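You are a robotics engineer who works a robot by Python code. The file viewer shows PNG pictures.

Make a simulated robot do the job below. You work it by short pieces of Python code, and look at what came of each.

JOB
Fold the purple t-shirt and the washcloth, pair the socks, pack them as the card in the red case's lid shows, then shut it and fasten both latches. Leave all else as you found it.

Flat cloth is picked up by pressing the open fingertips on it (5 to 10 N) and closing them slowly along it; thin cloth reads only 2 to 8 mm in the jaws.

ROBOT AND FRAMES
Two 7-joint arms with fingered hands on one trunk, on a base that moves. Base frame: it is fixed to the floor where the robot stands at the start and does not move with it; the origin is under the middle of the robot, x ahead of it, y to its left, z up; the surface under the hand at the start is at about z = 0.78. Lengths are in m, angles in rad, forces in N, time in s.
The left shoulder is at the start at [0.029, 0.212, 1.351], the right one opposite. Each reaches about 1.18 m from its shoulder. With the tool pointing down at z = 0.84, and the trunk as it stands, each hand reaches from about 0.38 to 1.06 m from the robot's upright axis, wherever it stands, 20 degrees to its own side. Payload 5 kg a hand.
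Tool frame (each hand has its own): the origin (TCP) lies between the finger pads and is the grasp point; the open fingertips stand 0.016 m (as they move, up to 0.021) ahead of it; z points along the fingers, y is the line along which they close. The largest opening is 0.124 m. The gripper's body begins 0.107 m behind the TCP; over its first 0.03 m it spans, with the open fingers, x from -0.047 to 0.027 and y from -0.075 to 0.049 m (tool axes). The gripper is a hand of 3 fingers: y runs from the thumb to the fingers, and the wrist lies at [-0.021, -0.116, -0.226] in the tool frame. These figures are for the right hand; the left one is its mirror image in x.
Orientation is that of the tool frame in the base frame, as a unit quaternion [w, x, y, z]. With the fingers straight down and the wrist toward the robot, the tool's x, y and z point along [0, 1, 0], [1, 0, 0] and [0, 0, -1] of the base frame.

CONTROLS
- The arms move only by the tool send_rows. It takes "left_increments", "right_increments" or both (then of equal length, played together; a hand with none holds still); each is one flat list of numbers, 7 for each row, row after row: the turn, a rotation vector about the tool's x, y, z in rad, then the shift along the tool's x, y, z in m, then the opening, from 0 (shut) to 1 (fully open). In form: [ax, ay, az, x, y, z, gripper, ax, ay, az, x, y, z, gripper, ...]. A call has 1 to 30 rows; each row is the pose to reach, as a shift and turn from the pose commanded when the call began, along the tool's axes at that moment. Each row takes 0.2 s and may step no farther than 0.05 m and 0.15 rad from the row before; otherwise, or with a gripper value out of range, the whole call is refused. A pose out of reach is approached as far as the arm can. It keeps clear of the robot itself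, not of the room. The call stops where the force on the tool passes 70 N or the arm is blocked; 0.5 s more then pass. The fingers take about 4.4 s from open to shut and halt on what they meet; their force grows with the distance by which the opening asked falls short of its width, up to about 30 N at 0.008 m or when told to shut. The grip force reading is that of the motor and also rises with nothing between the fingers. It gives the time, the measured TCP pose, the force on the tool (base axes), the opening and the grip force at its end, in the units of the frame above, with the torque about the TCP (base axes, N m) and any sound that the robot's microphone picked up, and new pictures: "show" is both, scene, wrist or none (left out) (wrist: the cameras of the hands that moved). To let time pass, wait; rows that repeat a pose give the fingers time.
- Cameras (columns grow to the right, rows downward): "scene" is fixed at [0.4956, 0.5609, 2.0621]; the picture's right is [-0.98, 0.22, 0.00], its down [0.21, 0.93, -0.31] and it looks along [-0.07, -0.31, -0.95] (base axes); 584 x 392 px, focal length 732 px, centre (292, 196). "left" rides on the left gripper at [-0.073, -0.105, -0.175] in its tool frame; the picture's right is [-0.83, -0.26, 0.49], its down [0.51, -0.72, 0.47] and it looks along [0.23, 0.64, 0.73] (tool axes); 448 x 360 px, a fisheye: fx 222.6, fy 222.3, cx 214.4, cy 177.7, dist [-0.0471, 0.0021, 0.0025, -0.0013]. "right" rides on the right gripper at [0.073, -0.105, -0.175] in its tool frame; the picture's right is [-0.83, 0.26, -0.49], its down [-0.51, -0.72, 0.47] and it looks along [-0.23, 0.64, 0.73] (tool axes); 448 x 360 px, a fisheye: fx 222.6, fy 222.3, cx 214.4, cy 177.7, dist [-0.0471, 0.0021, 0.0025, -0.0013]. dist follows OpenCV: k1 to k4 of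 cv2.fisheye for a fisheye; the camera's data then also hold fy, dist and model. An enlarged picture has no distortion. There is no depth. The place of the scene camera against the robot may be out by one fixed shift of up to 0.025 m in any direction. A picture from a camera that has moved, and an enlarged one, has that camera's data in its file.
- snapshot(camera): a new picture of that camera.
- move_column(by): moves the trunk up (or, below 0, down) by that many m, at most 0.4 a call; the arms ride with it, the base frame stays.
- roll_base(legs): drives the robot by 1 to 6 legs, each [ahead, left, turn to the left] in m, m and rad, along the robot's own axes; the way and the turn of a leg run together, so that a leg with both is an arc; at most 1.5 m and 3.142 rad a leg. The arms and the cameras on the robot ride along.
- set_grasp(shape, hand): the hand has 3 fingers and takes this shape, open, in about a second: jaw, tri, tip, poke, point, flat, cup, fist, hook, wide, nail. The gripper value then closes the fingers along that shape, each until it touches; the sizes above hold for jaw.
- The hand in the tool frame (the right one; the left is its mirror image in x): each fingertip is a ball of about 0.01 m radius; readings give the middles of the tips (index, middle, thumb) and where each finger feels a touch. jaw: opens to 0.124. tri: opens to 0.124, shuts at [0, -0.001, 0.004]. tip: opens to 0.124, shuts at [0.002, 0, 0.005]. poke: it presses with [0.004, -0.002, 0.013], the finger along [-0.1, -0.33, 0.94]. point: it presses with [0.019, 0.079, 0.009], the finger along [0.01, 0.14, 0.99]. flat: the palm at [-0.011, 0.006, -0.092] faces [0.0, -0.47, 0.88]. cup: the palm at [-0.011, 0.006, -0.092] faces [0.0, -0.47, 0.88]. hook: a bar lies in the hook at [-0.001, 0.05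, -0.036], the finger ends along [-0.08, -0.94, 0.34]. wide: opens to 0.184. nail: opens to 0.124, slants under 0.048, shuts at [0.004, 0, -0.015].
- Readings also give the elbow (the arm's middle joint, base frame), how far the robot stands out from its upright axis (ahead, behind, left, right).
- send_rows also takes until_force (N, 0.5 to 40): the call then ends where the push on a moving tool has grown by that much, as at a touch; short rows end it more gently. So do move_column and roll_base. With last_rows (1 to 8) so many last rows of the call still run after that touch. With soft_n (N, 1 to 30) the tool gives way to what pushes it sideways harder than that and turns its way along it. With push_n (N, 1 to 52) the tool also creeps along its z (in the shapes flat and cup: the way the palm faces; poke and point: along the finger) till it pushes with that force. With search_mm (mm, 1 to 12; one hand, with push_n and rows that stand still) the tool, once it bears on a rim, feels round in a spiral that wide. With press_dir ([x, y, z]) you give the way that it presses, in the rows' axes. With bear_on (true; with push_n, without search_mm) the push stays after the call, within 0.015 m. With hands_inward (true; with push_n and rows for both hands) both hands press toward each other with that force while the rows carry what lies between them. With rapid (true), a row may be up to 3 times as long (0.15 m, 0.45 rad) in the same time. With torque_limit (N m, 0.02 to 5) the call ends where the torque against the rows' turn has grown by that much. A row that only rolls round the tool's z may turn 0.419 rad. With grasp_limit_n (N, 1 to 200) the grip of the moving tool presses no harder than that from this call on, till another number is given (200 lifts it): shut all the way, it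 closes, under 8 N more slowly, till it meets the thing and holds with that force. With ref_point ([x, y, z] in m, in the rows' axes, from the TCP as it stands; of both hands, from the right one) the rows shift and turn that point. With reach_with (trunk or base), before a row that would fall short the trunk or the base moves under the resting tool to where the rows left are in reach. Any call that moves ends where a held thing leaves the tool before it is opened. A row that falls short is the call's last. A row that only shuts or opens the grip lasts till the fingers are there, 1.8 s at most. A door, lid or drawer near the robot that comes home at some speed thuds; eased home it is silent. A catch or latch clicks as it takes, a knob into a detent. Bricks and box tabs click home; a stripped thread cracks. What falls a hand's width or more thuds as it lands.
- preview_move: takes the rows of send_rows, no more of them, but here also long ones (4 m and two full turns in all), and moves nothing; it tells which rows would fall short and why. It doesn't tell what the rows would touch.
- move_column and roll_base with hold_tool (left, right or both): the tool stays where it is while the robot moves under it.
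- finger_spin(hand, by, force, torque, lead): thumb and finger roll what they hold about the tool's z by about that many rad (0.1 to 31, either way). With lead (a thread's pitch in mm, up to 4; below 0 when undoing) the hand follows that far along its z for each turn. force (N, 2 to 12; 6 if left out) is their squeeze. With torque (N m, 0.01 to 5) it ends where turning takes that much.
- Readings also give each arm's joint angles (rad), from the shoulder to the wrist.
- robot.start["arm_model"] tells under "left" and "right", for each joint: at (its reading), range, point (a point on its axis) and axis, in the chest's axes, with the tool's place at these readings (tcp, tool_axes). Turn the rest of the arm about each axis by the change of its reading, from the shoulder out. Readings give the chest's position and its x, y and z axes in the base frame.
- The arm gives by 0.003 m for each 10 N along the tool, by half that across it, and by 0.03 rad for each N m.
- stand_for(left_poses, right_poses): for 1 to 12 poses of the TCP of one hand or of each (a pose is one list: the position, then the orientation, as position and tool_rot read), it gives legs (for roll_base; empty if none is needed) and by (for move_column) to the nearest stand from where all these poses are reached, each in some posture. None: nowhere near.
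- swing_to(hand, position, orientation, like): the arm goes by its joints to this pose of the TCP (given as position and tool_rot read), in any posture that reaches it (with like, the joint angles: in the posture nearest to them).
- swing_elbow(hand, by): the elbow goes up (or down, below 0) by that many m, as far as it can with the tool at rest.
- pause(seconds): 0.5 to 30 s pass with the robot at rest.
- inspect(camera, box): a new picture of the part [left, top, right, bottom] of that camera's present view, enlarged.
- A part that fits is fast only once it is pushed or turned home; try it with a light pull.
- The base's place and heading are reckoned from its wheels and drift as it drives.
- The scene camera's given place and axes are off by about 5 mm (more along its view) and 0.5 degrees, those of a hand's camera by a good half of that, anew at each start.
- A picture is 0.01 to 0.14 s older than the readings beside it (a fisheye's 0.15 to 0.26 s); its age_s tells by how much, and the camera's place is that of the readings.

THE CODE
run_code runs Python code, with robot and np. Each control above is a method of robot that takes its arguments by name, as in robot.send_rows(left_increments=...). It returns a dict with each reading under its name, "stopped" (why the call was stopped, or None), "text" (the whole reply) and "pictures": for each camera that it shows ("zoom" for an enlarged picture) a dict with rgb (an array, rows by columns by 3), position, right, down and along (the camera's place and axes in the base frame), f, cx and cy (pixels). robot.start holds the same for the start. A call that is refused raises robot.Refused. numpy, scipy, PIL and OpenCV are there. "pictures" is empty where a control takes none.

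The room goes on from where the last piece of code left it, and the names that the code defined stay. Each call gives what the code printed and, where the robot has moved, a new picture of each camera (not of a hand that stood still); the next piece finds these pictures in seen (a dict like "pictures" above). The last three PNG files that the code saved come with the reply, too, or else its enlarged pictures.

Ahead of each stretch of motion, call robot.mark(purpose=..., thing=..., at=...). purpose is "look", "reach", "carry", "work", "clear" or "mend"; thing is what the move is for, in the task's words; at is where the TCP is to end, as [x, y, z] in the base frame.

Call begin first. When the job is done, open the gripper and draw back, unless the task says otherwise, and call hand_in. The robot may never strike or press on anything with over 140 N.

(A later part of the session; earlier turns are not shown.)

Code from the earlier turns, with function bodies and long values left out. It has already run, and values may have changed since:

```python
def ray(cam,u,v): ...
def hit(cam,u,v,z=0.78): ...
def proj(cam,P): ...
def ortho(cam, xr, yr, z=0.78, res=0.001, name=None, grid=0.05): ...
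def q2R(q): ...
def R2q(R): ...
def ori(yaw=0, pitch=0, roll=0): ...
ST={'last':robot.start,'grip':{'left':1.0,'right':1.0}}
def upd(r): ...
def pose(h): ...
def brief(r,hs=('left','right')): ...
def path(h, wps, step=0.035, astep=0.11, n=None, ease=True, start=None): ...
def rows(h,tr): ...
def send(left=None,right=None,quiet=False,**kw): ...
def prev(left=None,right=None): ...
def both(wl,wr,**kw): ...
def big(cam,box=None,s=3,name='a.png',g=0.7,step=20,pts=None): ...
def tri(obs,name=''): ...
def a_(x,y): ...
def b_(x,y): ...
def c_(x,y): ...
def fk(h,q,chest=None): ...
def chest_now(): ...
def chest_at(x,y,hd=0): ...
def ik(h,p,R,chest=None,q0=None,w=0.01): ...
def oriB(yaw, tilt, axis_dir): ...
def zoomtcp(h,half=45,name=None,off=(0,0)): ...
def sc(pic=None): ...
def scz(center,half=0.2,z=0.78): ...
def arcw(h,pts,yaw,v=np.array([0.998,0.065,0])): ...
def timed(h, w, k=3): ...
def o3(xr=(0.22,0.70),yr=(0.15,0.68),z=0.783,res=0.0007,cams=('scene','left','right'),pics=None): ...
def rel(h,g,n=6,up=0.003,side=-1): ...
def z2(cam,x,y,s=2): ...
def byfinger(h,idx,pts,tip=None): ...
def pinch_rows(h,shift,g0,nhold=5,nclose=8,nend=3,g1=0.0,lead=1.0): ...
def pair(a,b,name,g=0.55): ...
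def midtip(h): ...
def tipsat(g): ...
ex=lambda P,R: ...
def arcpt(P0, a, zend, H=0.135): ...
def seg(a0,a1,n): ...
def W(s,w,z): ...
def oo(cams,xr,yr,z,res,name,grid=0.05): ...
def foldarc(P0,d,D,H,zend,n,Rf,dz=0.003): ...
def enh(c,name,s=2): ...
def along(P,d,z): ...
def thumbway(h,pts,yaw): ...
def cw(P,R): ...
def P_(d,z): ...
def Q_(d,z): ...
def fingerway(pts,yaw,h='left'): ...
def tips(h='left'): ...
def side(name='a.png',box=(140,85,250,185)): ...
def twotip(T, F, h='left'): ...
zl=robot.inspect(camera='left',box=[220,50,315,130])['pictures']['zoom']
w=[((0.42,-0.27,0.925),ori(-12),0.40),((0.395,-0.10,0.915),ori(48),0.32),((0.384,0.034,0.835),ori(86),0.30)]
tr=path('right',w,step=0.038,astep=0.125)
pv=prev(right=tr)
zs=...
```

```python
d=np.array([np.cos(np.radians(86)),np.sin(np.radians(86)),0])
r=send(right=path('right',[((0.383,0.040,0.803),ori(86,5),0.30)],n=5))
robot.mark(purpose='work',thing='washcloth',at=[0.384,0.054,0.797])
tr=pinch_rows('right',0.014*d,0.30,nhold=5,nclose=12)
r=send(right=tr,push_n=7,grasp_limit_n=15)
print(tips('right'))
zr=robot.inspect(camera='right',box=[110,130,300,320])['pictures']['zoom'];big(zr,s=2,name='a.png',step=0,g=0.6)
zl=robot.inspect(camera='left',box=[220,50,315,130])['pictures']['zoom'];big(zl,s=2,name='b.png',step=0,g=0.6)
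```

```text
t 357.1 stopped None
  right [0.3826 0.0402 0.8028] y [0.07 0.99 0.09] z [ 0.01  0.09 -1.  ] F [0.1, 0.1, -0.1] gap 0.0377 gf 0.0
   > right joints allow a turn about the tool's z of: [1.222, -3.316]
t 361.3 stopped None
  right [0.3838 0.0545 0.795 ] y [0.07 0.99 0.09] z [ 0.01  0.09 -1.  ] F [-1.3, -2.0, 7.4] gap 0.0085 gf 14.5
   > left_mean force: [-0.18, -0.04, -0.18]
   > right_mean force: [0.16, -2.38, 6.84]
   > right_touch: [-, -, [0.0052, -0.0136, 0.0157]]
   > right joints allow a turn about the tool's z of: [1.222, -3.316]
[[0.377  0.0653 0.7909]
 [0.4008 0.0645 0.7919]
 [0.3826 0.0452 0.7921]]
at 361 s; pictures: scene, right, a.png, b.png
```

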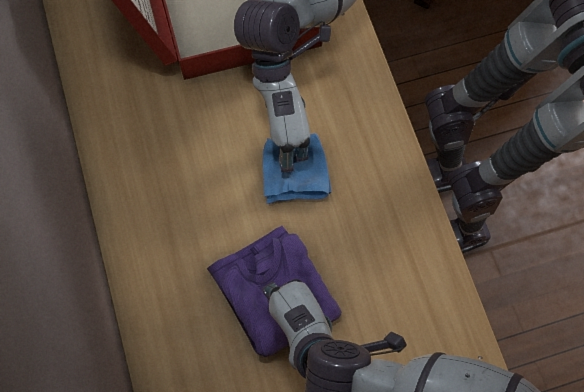

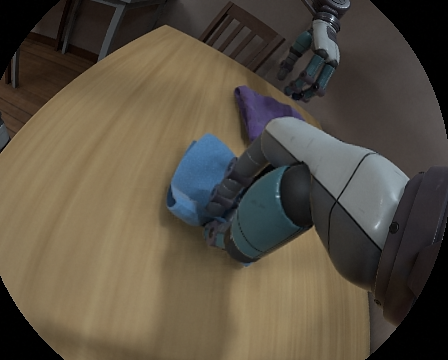

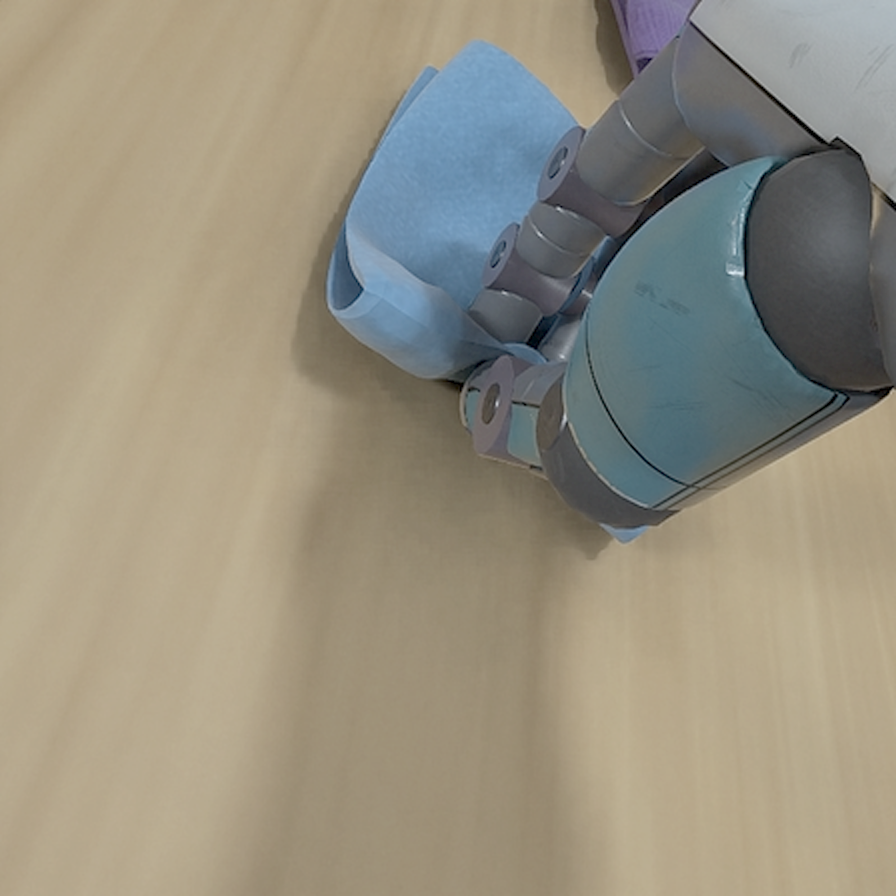

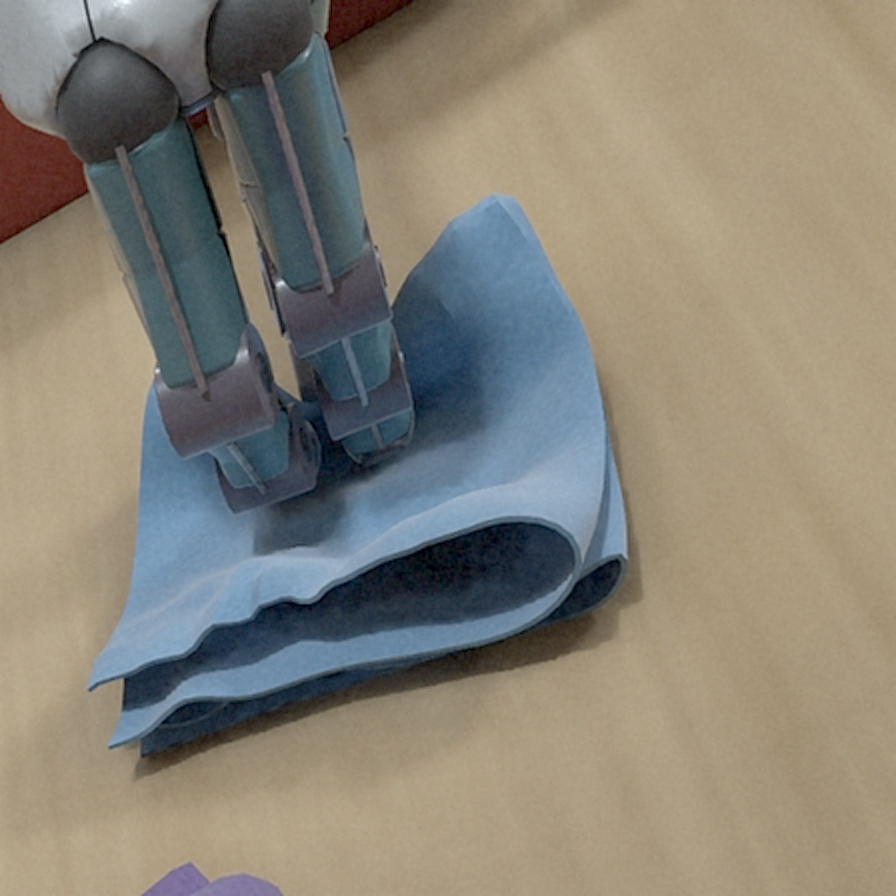

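```python
robot.mark(purpose='carry',thing='washcloth',at=[0.367,-0.53,0.803])
p,R=pose('right')
w=[(p+[0,0.002,0.025],ori(86,8),0),(p+[0,0.012,0.08],ori(86,14),0),((0.382,0.04,0.945),ori(87,16),0),((0.378,-0.04,0.992),ori(88,16),0)]
tr=timed('right',w,k=[3,3,4,5])
pv=prev(right=tr)
if 'every row' in pv['text']:
    r=send(right=tr)
    zr=robot.inspect(camera='right',box=[110,130,300,320])['pictures']['zoom'];big(zr,s=2,name='a.png',step=0,g=0.6)
    zs=robot.inspect(camera='scene',box=[210,40,390,200])['pictures']['zoom'];big(zs,s=1.5,name='b.png',step=0,g=0.7)
```

```text
every row is in reach
right fingertips at the last pose, as now bent (base frame): [[0.371, -0.028, 0.988], [0.395, -0.029, 0.989], [0.377, -0.048, 0.984]]
t 364.9 stopped None
  right [ 0.3783 -0.0397  0.9885] y [0.03 0.96 0.27] z [ 0.01  0.27 -0.96] F [0.3, -0.2, -0.4] gap 0.0081 gf 14.8
   > right joints allow a turn about the tool's z of: [2.443, -2.967]
at 366 s; pictures: scene, right, a.png, b.png
```

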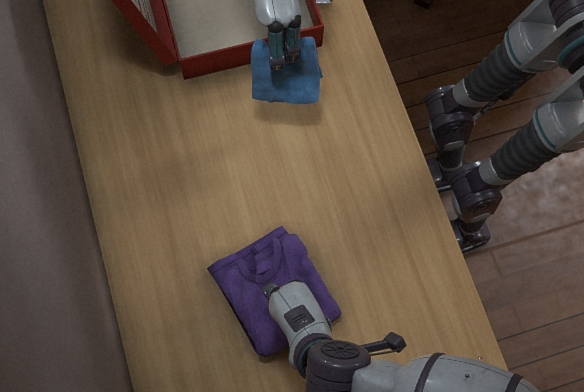

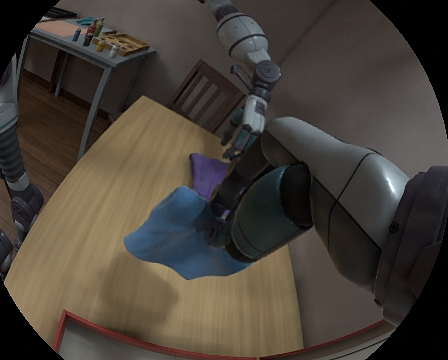

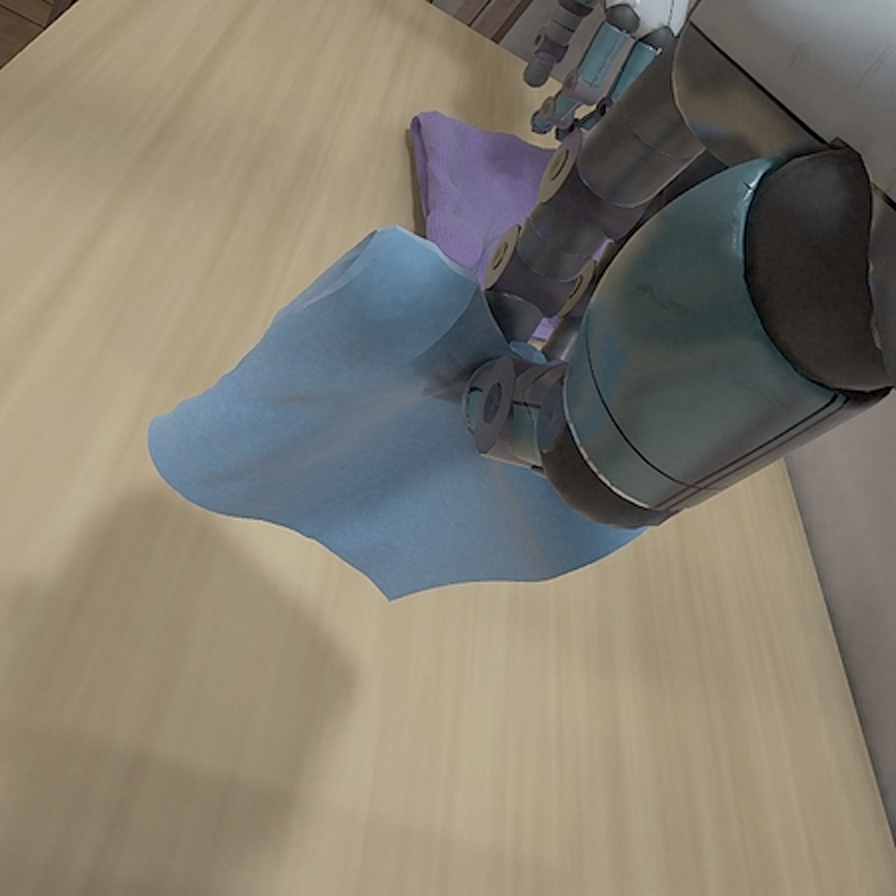

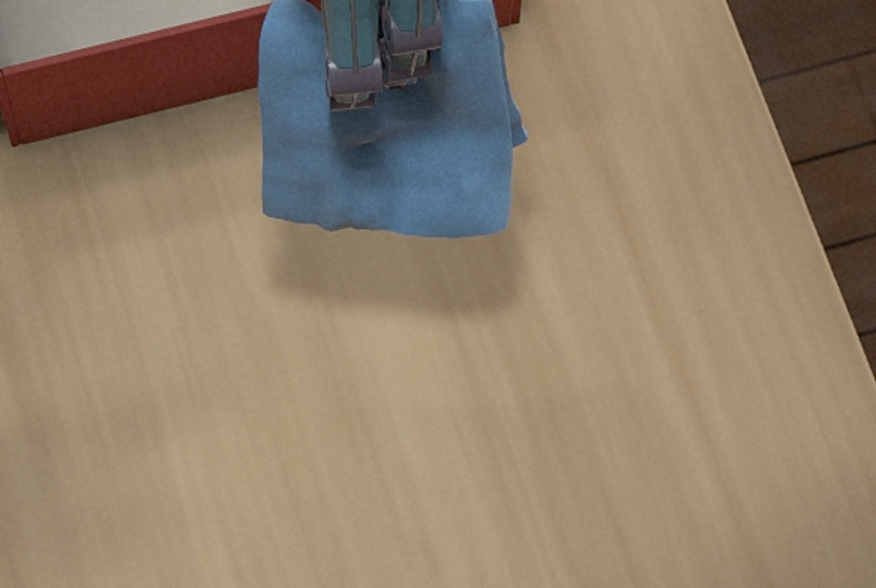

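```python
zsc=sc(zs)
A=tri([z2(zr,150,432),z2(zsc,526,138,1.5)],'bottom half -x corner')
p,R=pose('right'); print(p)
def ondist(cam,u,v,P,L):
    d_=ray(cam,u,v);o=np.array(cam['position']);b=d_@(o-P);c=(o-P)@(o-P)-L*L
    D=b*b-c
    return [o+d_*(-b+s_*np.sqrt(max(D,0))) for s_ in (-1,1)]
for nm,(u_,v_),L_ in (('top -x',(508,232),0.12),('top +x',(263,213),0.12),('top mid',(385,232),0.102)):
    print(nm,ondist(zsc,u_/1.5,v_/1.5,p,L_)[1])
for nm,(u_,v_),L_ in (('bot -x',(150,432),0.12),('bot a',(250,520),0.108),('bot mid',(392,600),0.104),('bot c',(545,580),0.11),('bot d',(640,535),0.12)):
    print(nm,ondist(zr,u_/2,v_/2,p,L_))
zl=robot.inspect(camera='left',box=[180,0,300,70])['pictures']['zoom'];big(zl,s=2,name='a.png',step=0,g=0.6)
```

```text
bottom half -x corner [ 0.3093 -0.032   0.8838] [0.6 0.6]
[ 0.3783 -0.0397  0.9885]
top -x [0.3316 0.0212 0.8962]
top +x [ 0.4433 -0.0171  0.8902]
top mid [0.3892 0.0102 0.9002]
bot -x [array([ 0.3039, -0.1239,  1.0306]), array([ 0.3089, -0.0364,  0.8907])]
bot a [array([ 0.3218, -0.1251,  1.0226]), array([ 0.3495, -0.0468,  0.8847])]
bot mid [array([ 0.3436, -0.1301,  1.0265]), array([ 0.4017, -0.0554,  0.8884])]
bot c [array([ 0.3559, -0.1307,  1.0461]), array([ 0.45  , -0.0375,  0.9051])]
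bot d [array([ 0.3578, -0.1315,  1.063 ]), array([ 0.4776, -0.0183,  0.9246])]
at 366 s; pictures: a.png
```

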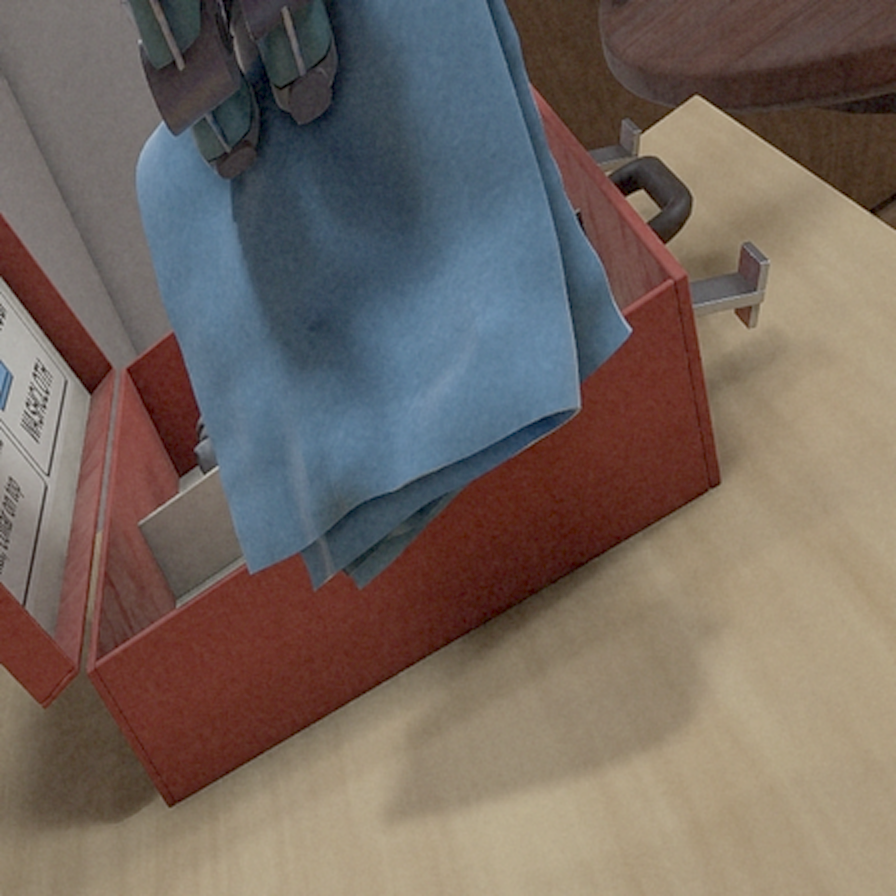

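```python
robot.mark(purpose='carry',thing='washcloth',at=[0.368,-0.503,0.803])
w=[((0.372,-0.225,0.985),ori(90,16),0),((0.369,-0.31,0.945),ori(92,16),0),((0.368,-0.385,0.914),ori(92,16),0),((0.368,-0.44,0.897),ori(92,14),0),((0.368,-0.478,0.872),ori(92,9),0),((0.368,-0.497,0.840),ori(92,3),0)]
tr=timed('right',w,k=[8,4,4,4,4,4])
pv=prev(right=tr)
if 'every row' in pv['text']:
    r=send(right=tr)
    C4=robot.snapshot(camera='right')['pictures']['right']
    zr=robot.inspect(camera='right',box=[110,110,320,320])['pictures']['zoom'];big(zr,s=2,name='a.png',step=0,g=0.6)
    zl=robot.inspect(camera='left',box=[180,0,300,70])['pictures']['zoom'];big(zl,s=2,name='b.png',step=0,g=0.6)
```

```text
every row is in reach
right fingertips at the last pose, as now bent (base frame): [[0.36, -0.487, 0.837], [0.384, -0.486, 0.838], [0.367, -0.506, 0.839]]
t 372.0 stopped None
  right [ 0.3671 -0.4968  0.8407] y [-0.04  1.    0.05] z [-0.    0.05 -1.  ] F [0.4, -0.3, 0.2] gap 0.0081 gf 14.6
   > right joints allow a turn about the tool's z of: [6.283, -1.745]
at 372 s; pictures: scene, right, a.png, b.png
```

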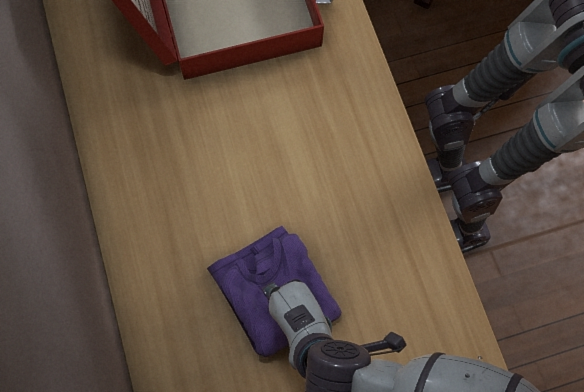

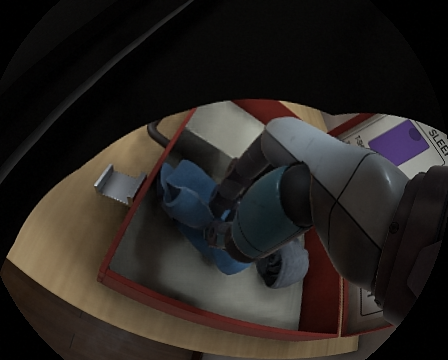

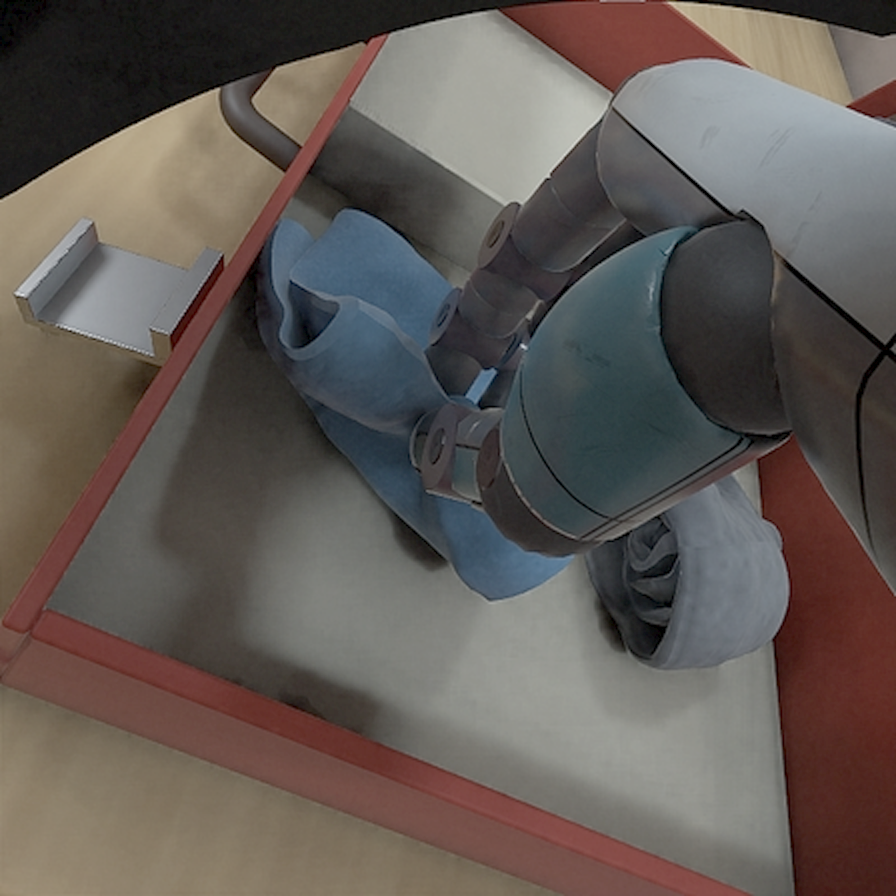

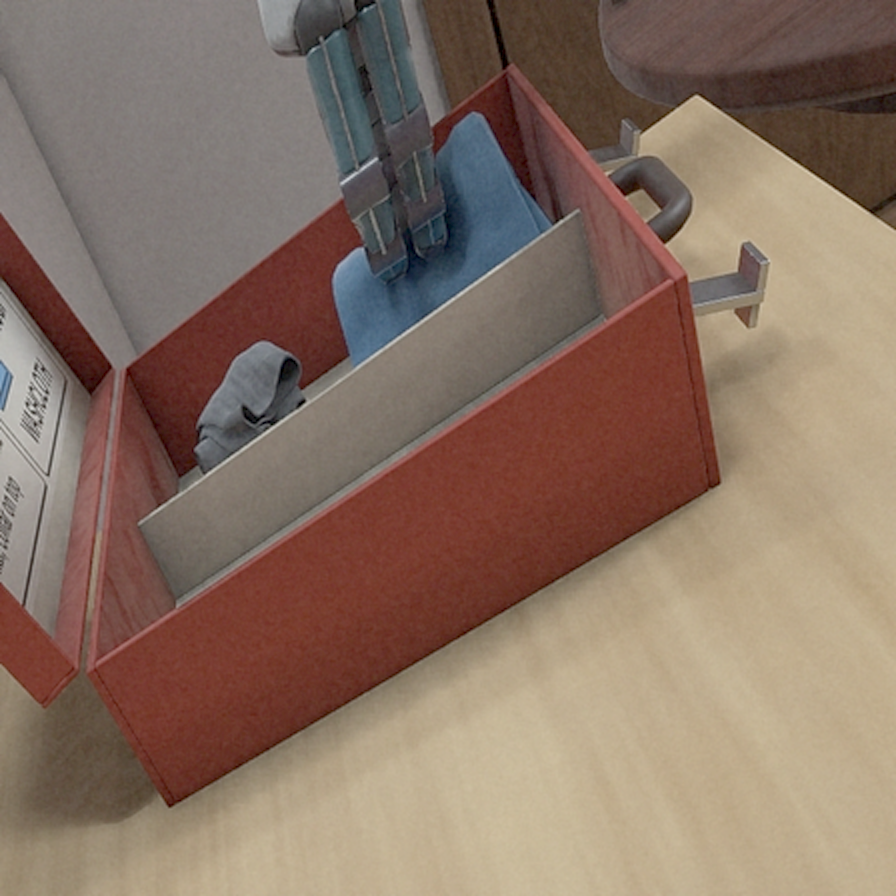

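```python
print(hit(zr,345/2,210/2,0.80),hit(zr,285/2,222/2,0.79),hit(zr,430/2,565/2,0.787))
w=[((0.368,-0.507,0.822),ori(92,0),0),((0.368,-0.509,0.808),ori(92,-4),0)]
r=send(right=timed('right',w,k=[3,3]))
robot.mark(purpose='clear',thing='washcloth',at=[0.375,-0.49,0.90])
p,R=pose('right')
w=[(p+[0,-0.005,0.001],ori(92,-7),0.17),(p+[0,-0.006,0.014],ori(92,-8),0.26),(p+[0,0.0,0.05],ori(90,-4),0.28),((0.375,-0.49,0.905),ori(80,0),0.28)]
r=send(right=timed('right',w,k=[5,3,3,3]))
zr=robot.inspect(camera='right',box=[110,130,320,340])['pictures']['zoom'];big(zr,s=2,name='a.png',step=0,g=0.6)
zl=robot.inspect(camera='left',box=[180,0,300,70])['pictures']['zoom'];big(zl,s=2,name='b.png',step=0,g=0.6)
ortho(zr,(0.27,0.58),(-0.61,-0.36),z=0.795,res=0.0004,name='c.png',grid=0.02)
```

```text
[ 0.3128 -0.4097  0.8   ] [ 0.2951 -0.4238  0.79  ] [ 0.399  -0.5184  0.787 ]
t 373.7 stopped None
  right [ 0.3685 -0.5088  0.8072] y [-0.03  1.   -0.07] z [ 0.   -0.07 -1.  ] F [0.2, -0.1, 1.1] gap 0.0081 gf 15.4
   > right joints allow a turn about the tool's z of: [6.283, -1.92]
t 377.0 stopped None
  right [ 0.3754 -0.4898  0.9056] y [ 0.18  0.98 -0.01] z [-0.   -0.01 -1.  ] F [0.3, 0.0, -0.1] gap 0.0352 gf 0.1
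   > right joints allow a turn about the tool's z of: [5.934, -2.094]
at 377 s; pictures: scene, right, a.png, b.png, c.png
```

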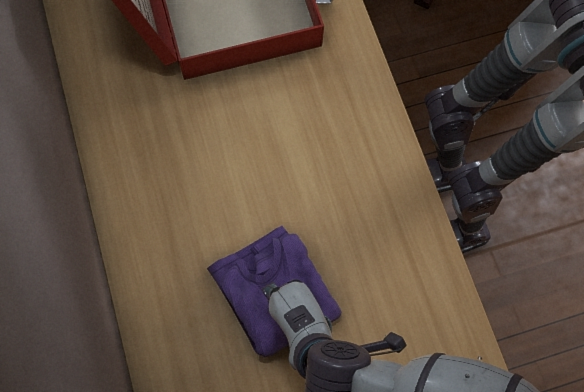

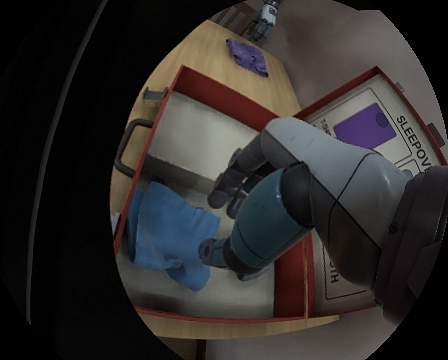

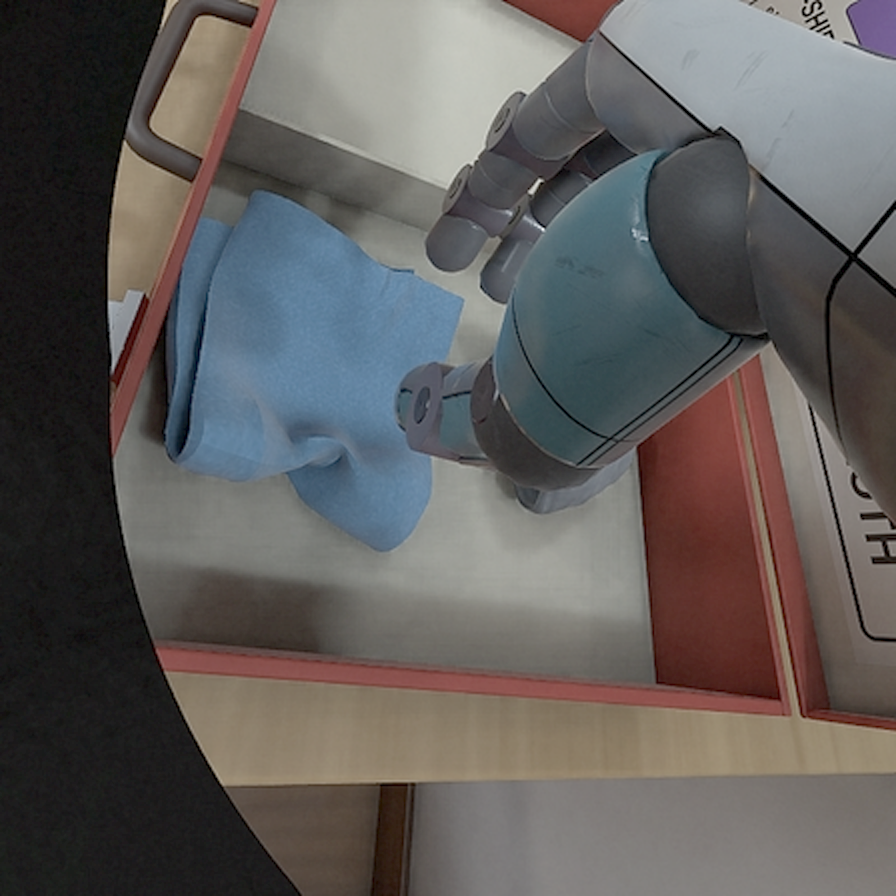

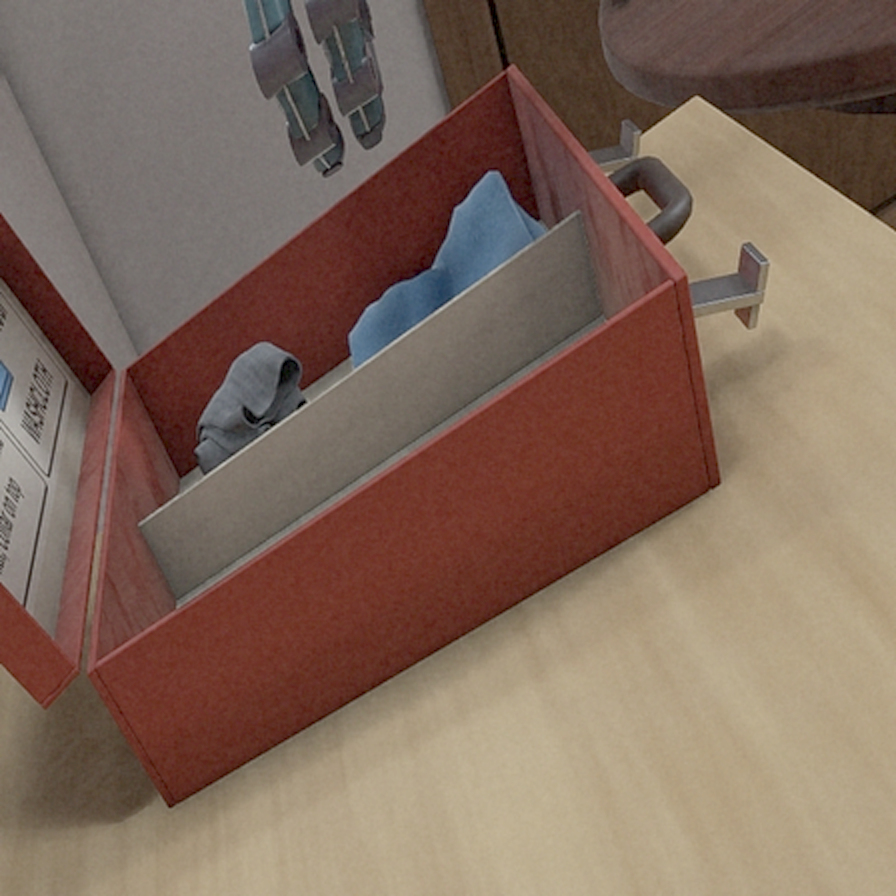

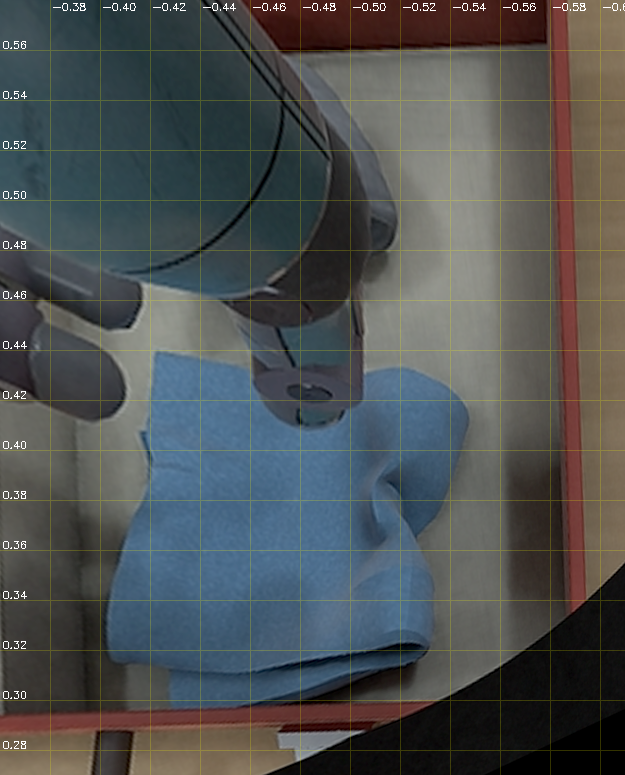

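```python
zr2=robot.inspect(camera='right',box=[120,175,235,300])['pictures']['zoom'];big(zr2,s=2,name='a.png',step=0,g=0.55)
zl2=robot.inspect(camera='left',box=[200,10,270,70])['pictures']['zoom'];big(zl2,s=2,name='b.png',step=0,g=0.55)
tri([z2(zr,178,458),z2(zl,494,172)],'-x fold corner')
tri([z2(zr,385,550),z2(zl,352,335)],'+x fold corner')
print(ST['last']['right_joint angles'],ST['last']['right_elbow'] if 'right_elbow' in ST['last'] else [k for k in ST['last'] if 'elbow' in k])
```

```text
-x fold corner [ 0.3193 -0.5365  0.8344] [2.4 2.4]
+x fold corner [ 0.4187 -0.5474  0.8045] [7.6 7.6]
[0.126, 0.941, 0.234, 1.754, 1.59, -1.604, -1.312] [-0.0622, -0.5822, 1.0719]
at 377 s; pictures: a.png, b.png
```

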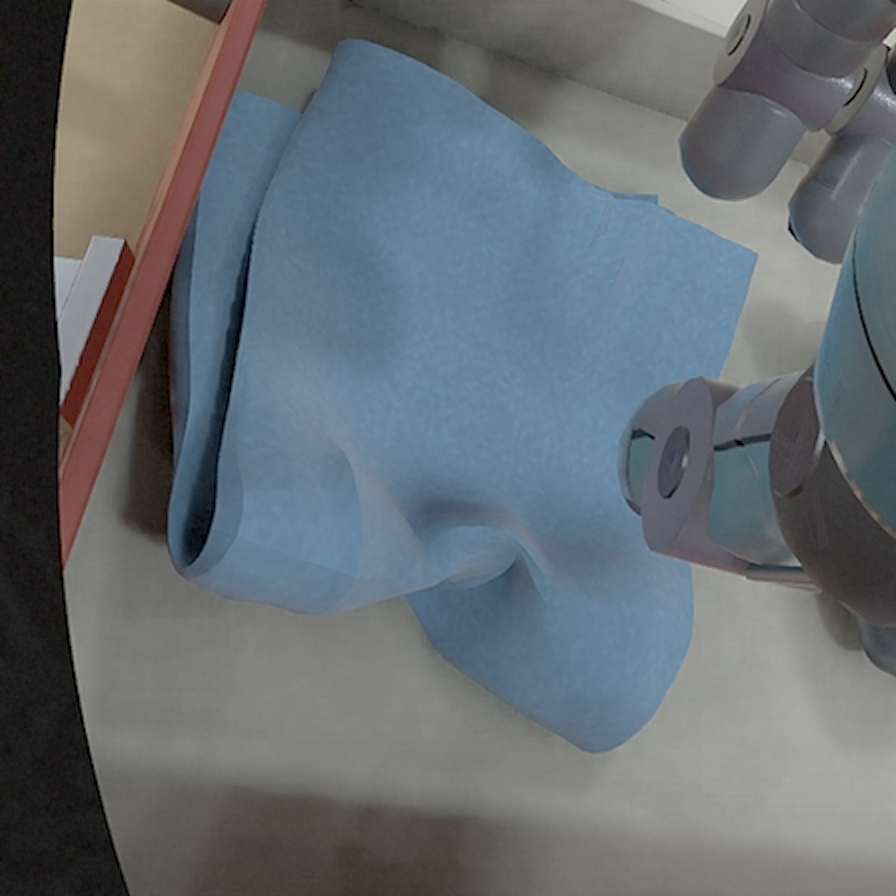

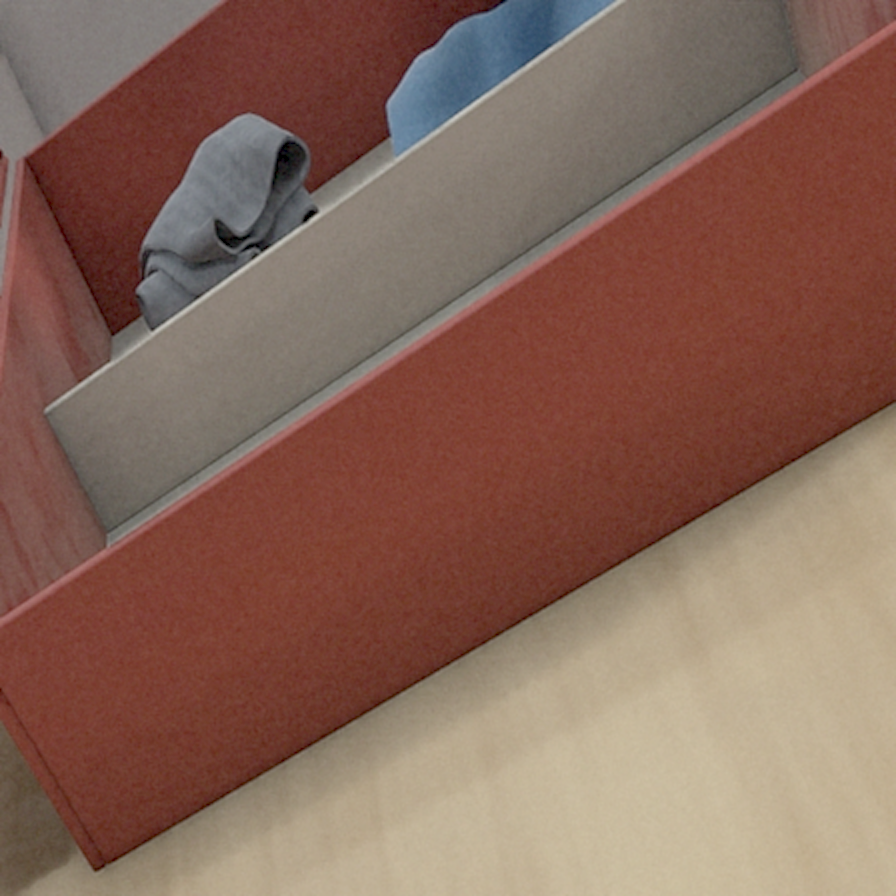

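```python
robot.mark(purpose='mend',thing='washcloth',at=[0.372,-0.527,0.806])
w=[((0.374,-0.505,0.895),ori(40),0.42),((0.373,-0.517,0.865),ori(4),0.5),((0.373,-0.519,0.838),ori(2),0.5)]
tr=path('right',w,step=0.03,astep=0.125)
pv=prev(right=tr)
if 'every row' in pv['text']:
    r=send(right=tr)
    print(tips('right'))
    zr=robot.inspect(camera='right',box=[100,130,310,340])['pictures']['zoom'];big(zr,s=2,name='a.png',step=0,g=0.6)
    ortho(zr,(0.27,0.58),(-0.61,-0.36),z=0.795,res=0.0004,name='c.png',grid=0.02)
```

```text
every row is in reach
right fingertips at the last pose, as now bent (base frame): [[0.4, -0.51, 0.832], [0.401, -0.534, 0.832], [0.345, -0.52, 0.834]]
t 380.2 stopped None
  right [ 0.3732 -0.5179  0.8371] y [1.   0.04 0.  ] z [ 0.    0.01 -1.  ] F [0.3, -0.1, 0.1] gap 0.0611 gf 0.0
   > right joints allow a turn about the tool's z of: [4.712, -3.316]
[[ 0.4131 -0.5071  0.8318]
 [ 0.4144 -0.5315  0.8321]
 [ 0.332  -0.5188  0.8341]]
at 380 s; pictures: scene, right, a.png, c.png
```

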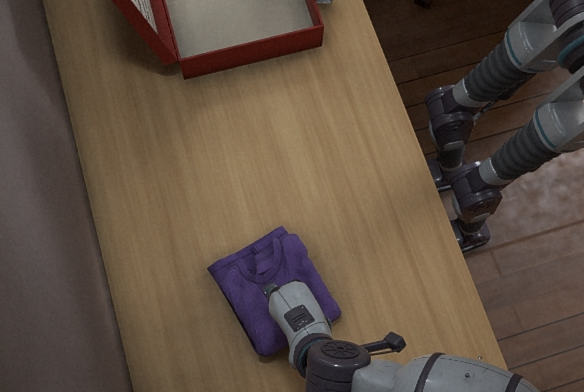

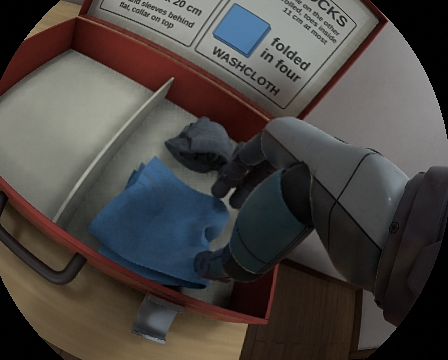

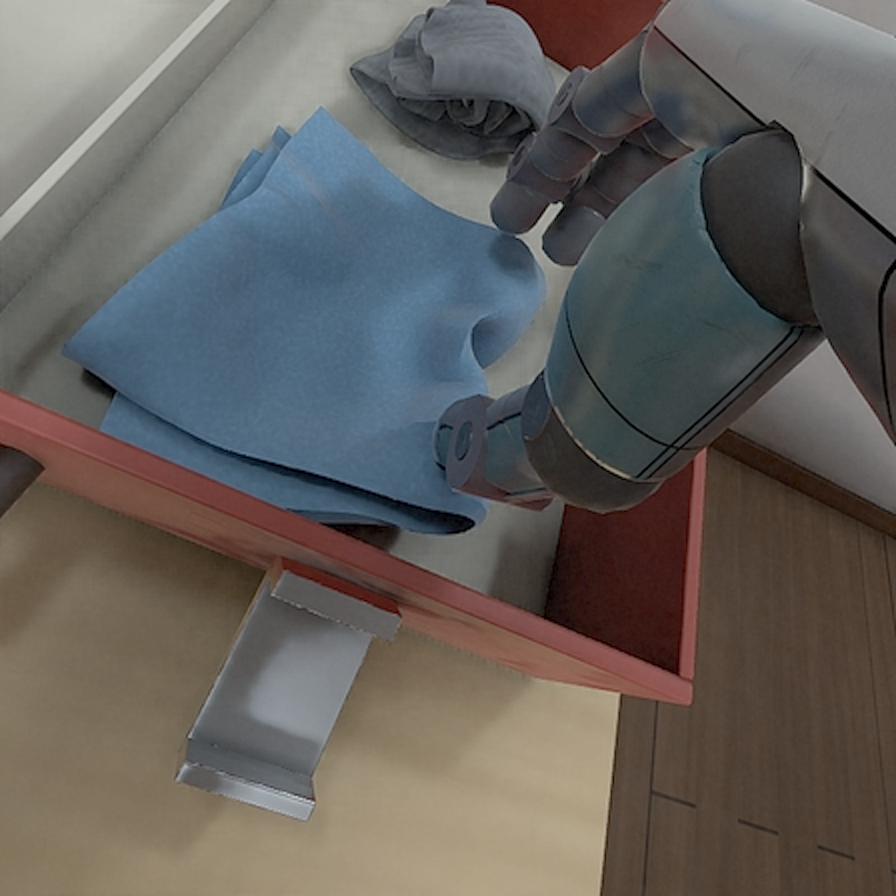

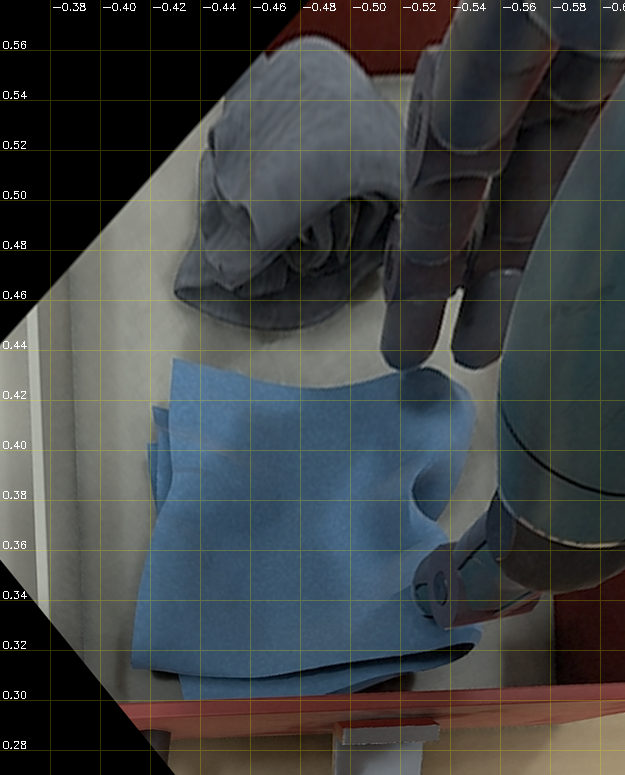

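```python
robot.mark(purpose='work',thing='washcloth',at=[0.376,-0.526,0.805])
w=[((0.373,-0.523,0.818),ori(2),0.5),((0.373,-0.525,0.8035),ori(2),0.5)]
r=send(right=timed('right',w,k=[4,5]),until_force=3)
p,R=pose('right'); print(p)
tr=[(p,R,0.5)]*2+[(p+np.array([0.004,0,0])*i/7,R,0.5+0.17*i/7) for i in range(1,8)]
r=send(right=tr,push_n=3.5)
print(tips('right'))
zr=robot.inspect(camera='right',box=[100,130,310,340])['pictures']['zoom'];big(zr,s=2,name='a.png',step=0,g=0.6)
ortho(zr,(0.27,0.58),(-0.61,-0.36),z=0.795,res=0.0004,name='c.png',grid=0.02)
```

```text
t 382.8 stopped stopped in row 9 (right hand): the force on the tool changed by as much as was asked; the commanded pose now lies on the row's line, as far along as the tool got
  right [ 0.3726 -0.5253  0.8075] y [ 1.    0.03 -0.  ] z [-0. -0. -1.] F [0.4, 0.4, 2.6] gap 0.0618 gf 0.0
   > right joints allow a turn about the tool's z of: [4.538, -3.316]
   > stopped in row 9 (right hand): the force on the tool changed by as much as was asked; the commanded pose now lies on the row's line, as far along as the tool got
[ 0.3726 -0.5253  0.8075]
t 385.5 stopped None
  right [ 0.3763 -0.5262  0.8034] y [ 1.    0.03 -0.01] z [-0.01 -0.   -1.  ] F [0.9, 0.2, 2.4] gap 0.084 gf 0.0
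   > right joints allow a turn about the tool's z of: [4.538, -3.316]
[[ 0.4273 -0.5151  0.798 ]
 [ 0.427  -0.5407  0.7982]
 [ 0.3226 -0.528   0.7998]]
at 386 s; pictures: scene, right, a.png, c.png
```

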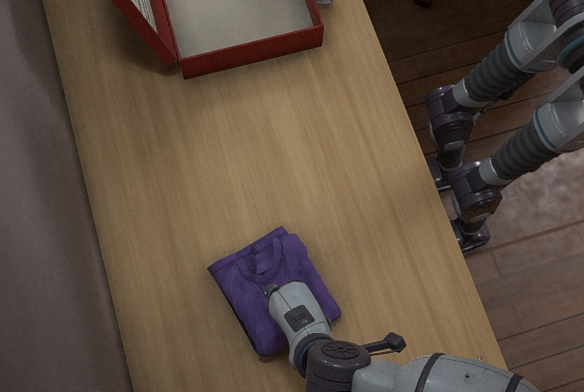

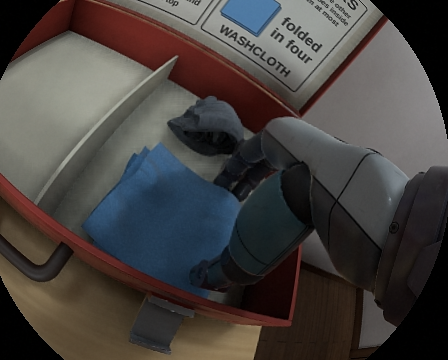

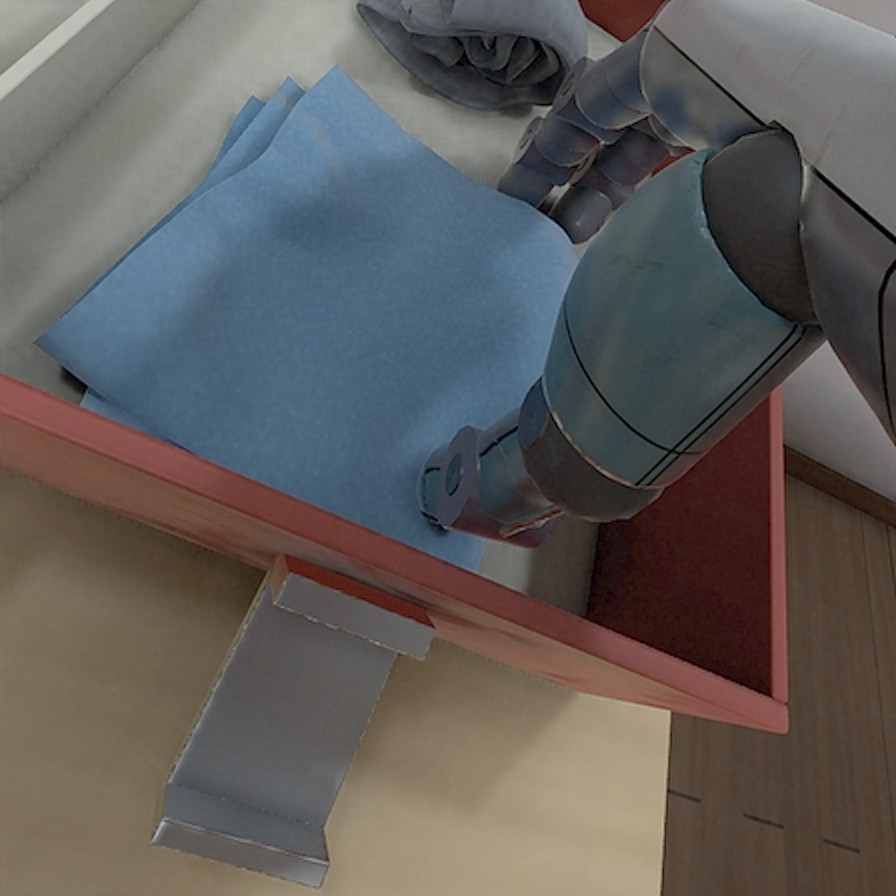

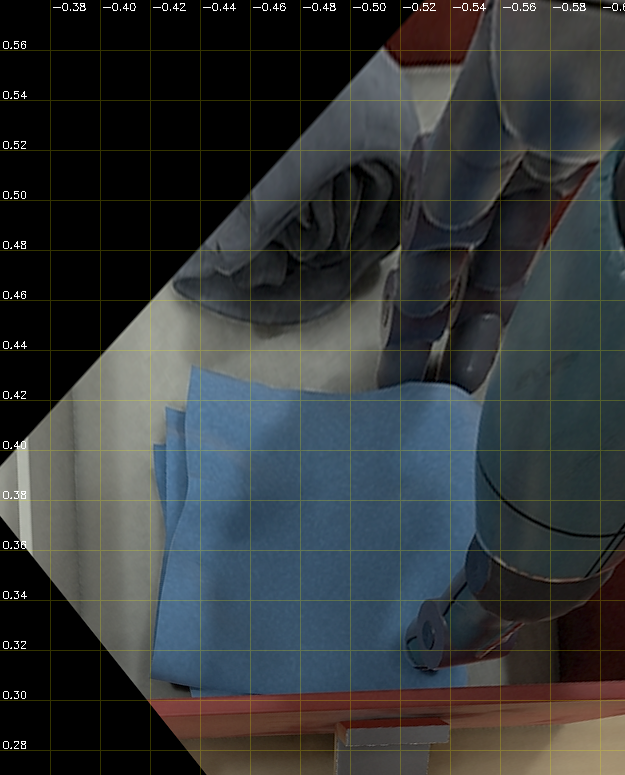

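```python
robot.mark(purpose='clear',thing='washcloth',at=[0.385,-0.53,0.93])
p,R=pose('right')
w=[(p+[0.003,0,0.009],R,0.69),(p+[0.005,0,0.04],R,0.69),((0.385,-0.53,0.93),ori(0),0.45)]
r=send(right=timed('right',w,k=[3,3,5]))
C5=robot.snapshot(camera='right')['pictures']['right']
zr=robot.inspect(camera='right',box=[100,130,280,330])['pictures']['zoom'];big(zr,s=2,name='a.png',step=0,g=0.6)
ZS2=robot.inspect(camera='right',box=[160,160,240,230])['pictures']['zoom'];big(ZS2,s=2,name='b.png',step=0,g=0.6)
ortho(zr,(0.27,0.58),(-0.61,-0.36),z=0.797,res=0.0004,name='c.png',grid=0.02)
```

```text
t 388.2 stopped None
  right [ 0.3843 -0.5298  0.9295] y [ 1. -0.  0.] z [ 0.  0. -1.] F [0.5, -0.2, -0.1] gap 0.0566 gf 0.0
   > right joints allow a turn about the tool's z of: [4.538, -3.491]
at 388 s; pictures: scene, right, a.png, b.png, c.png
```

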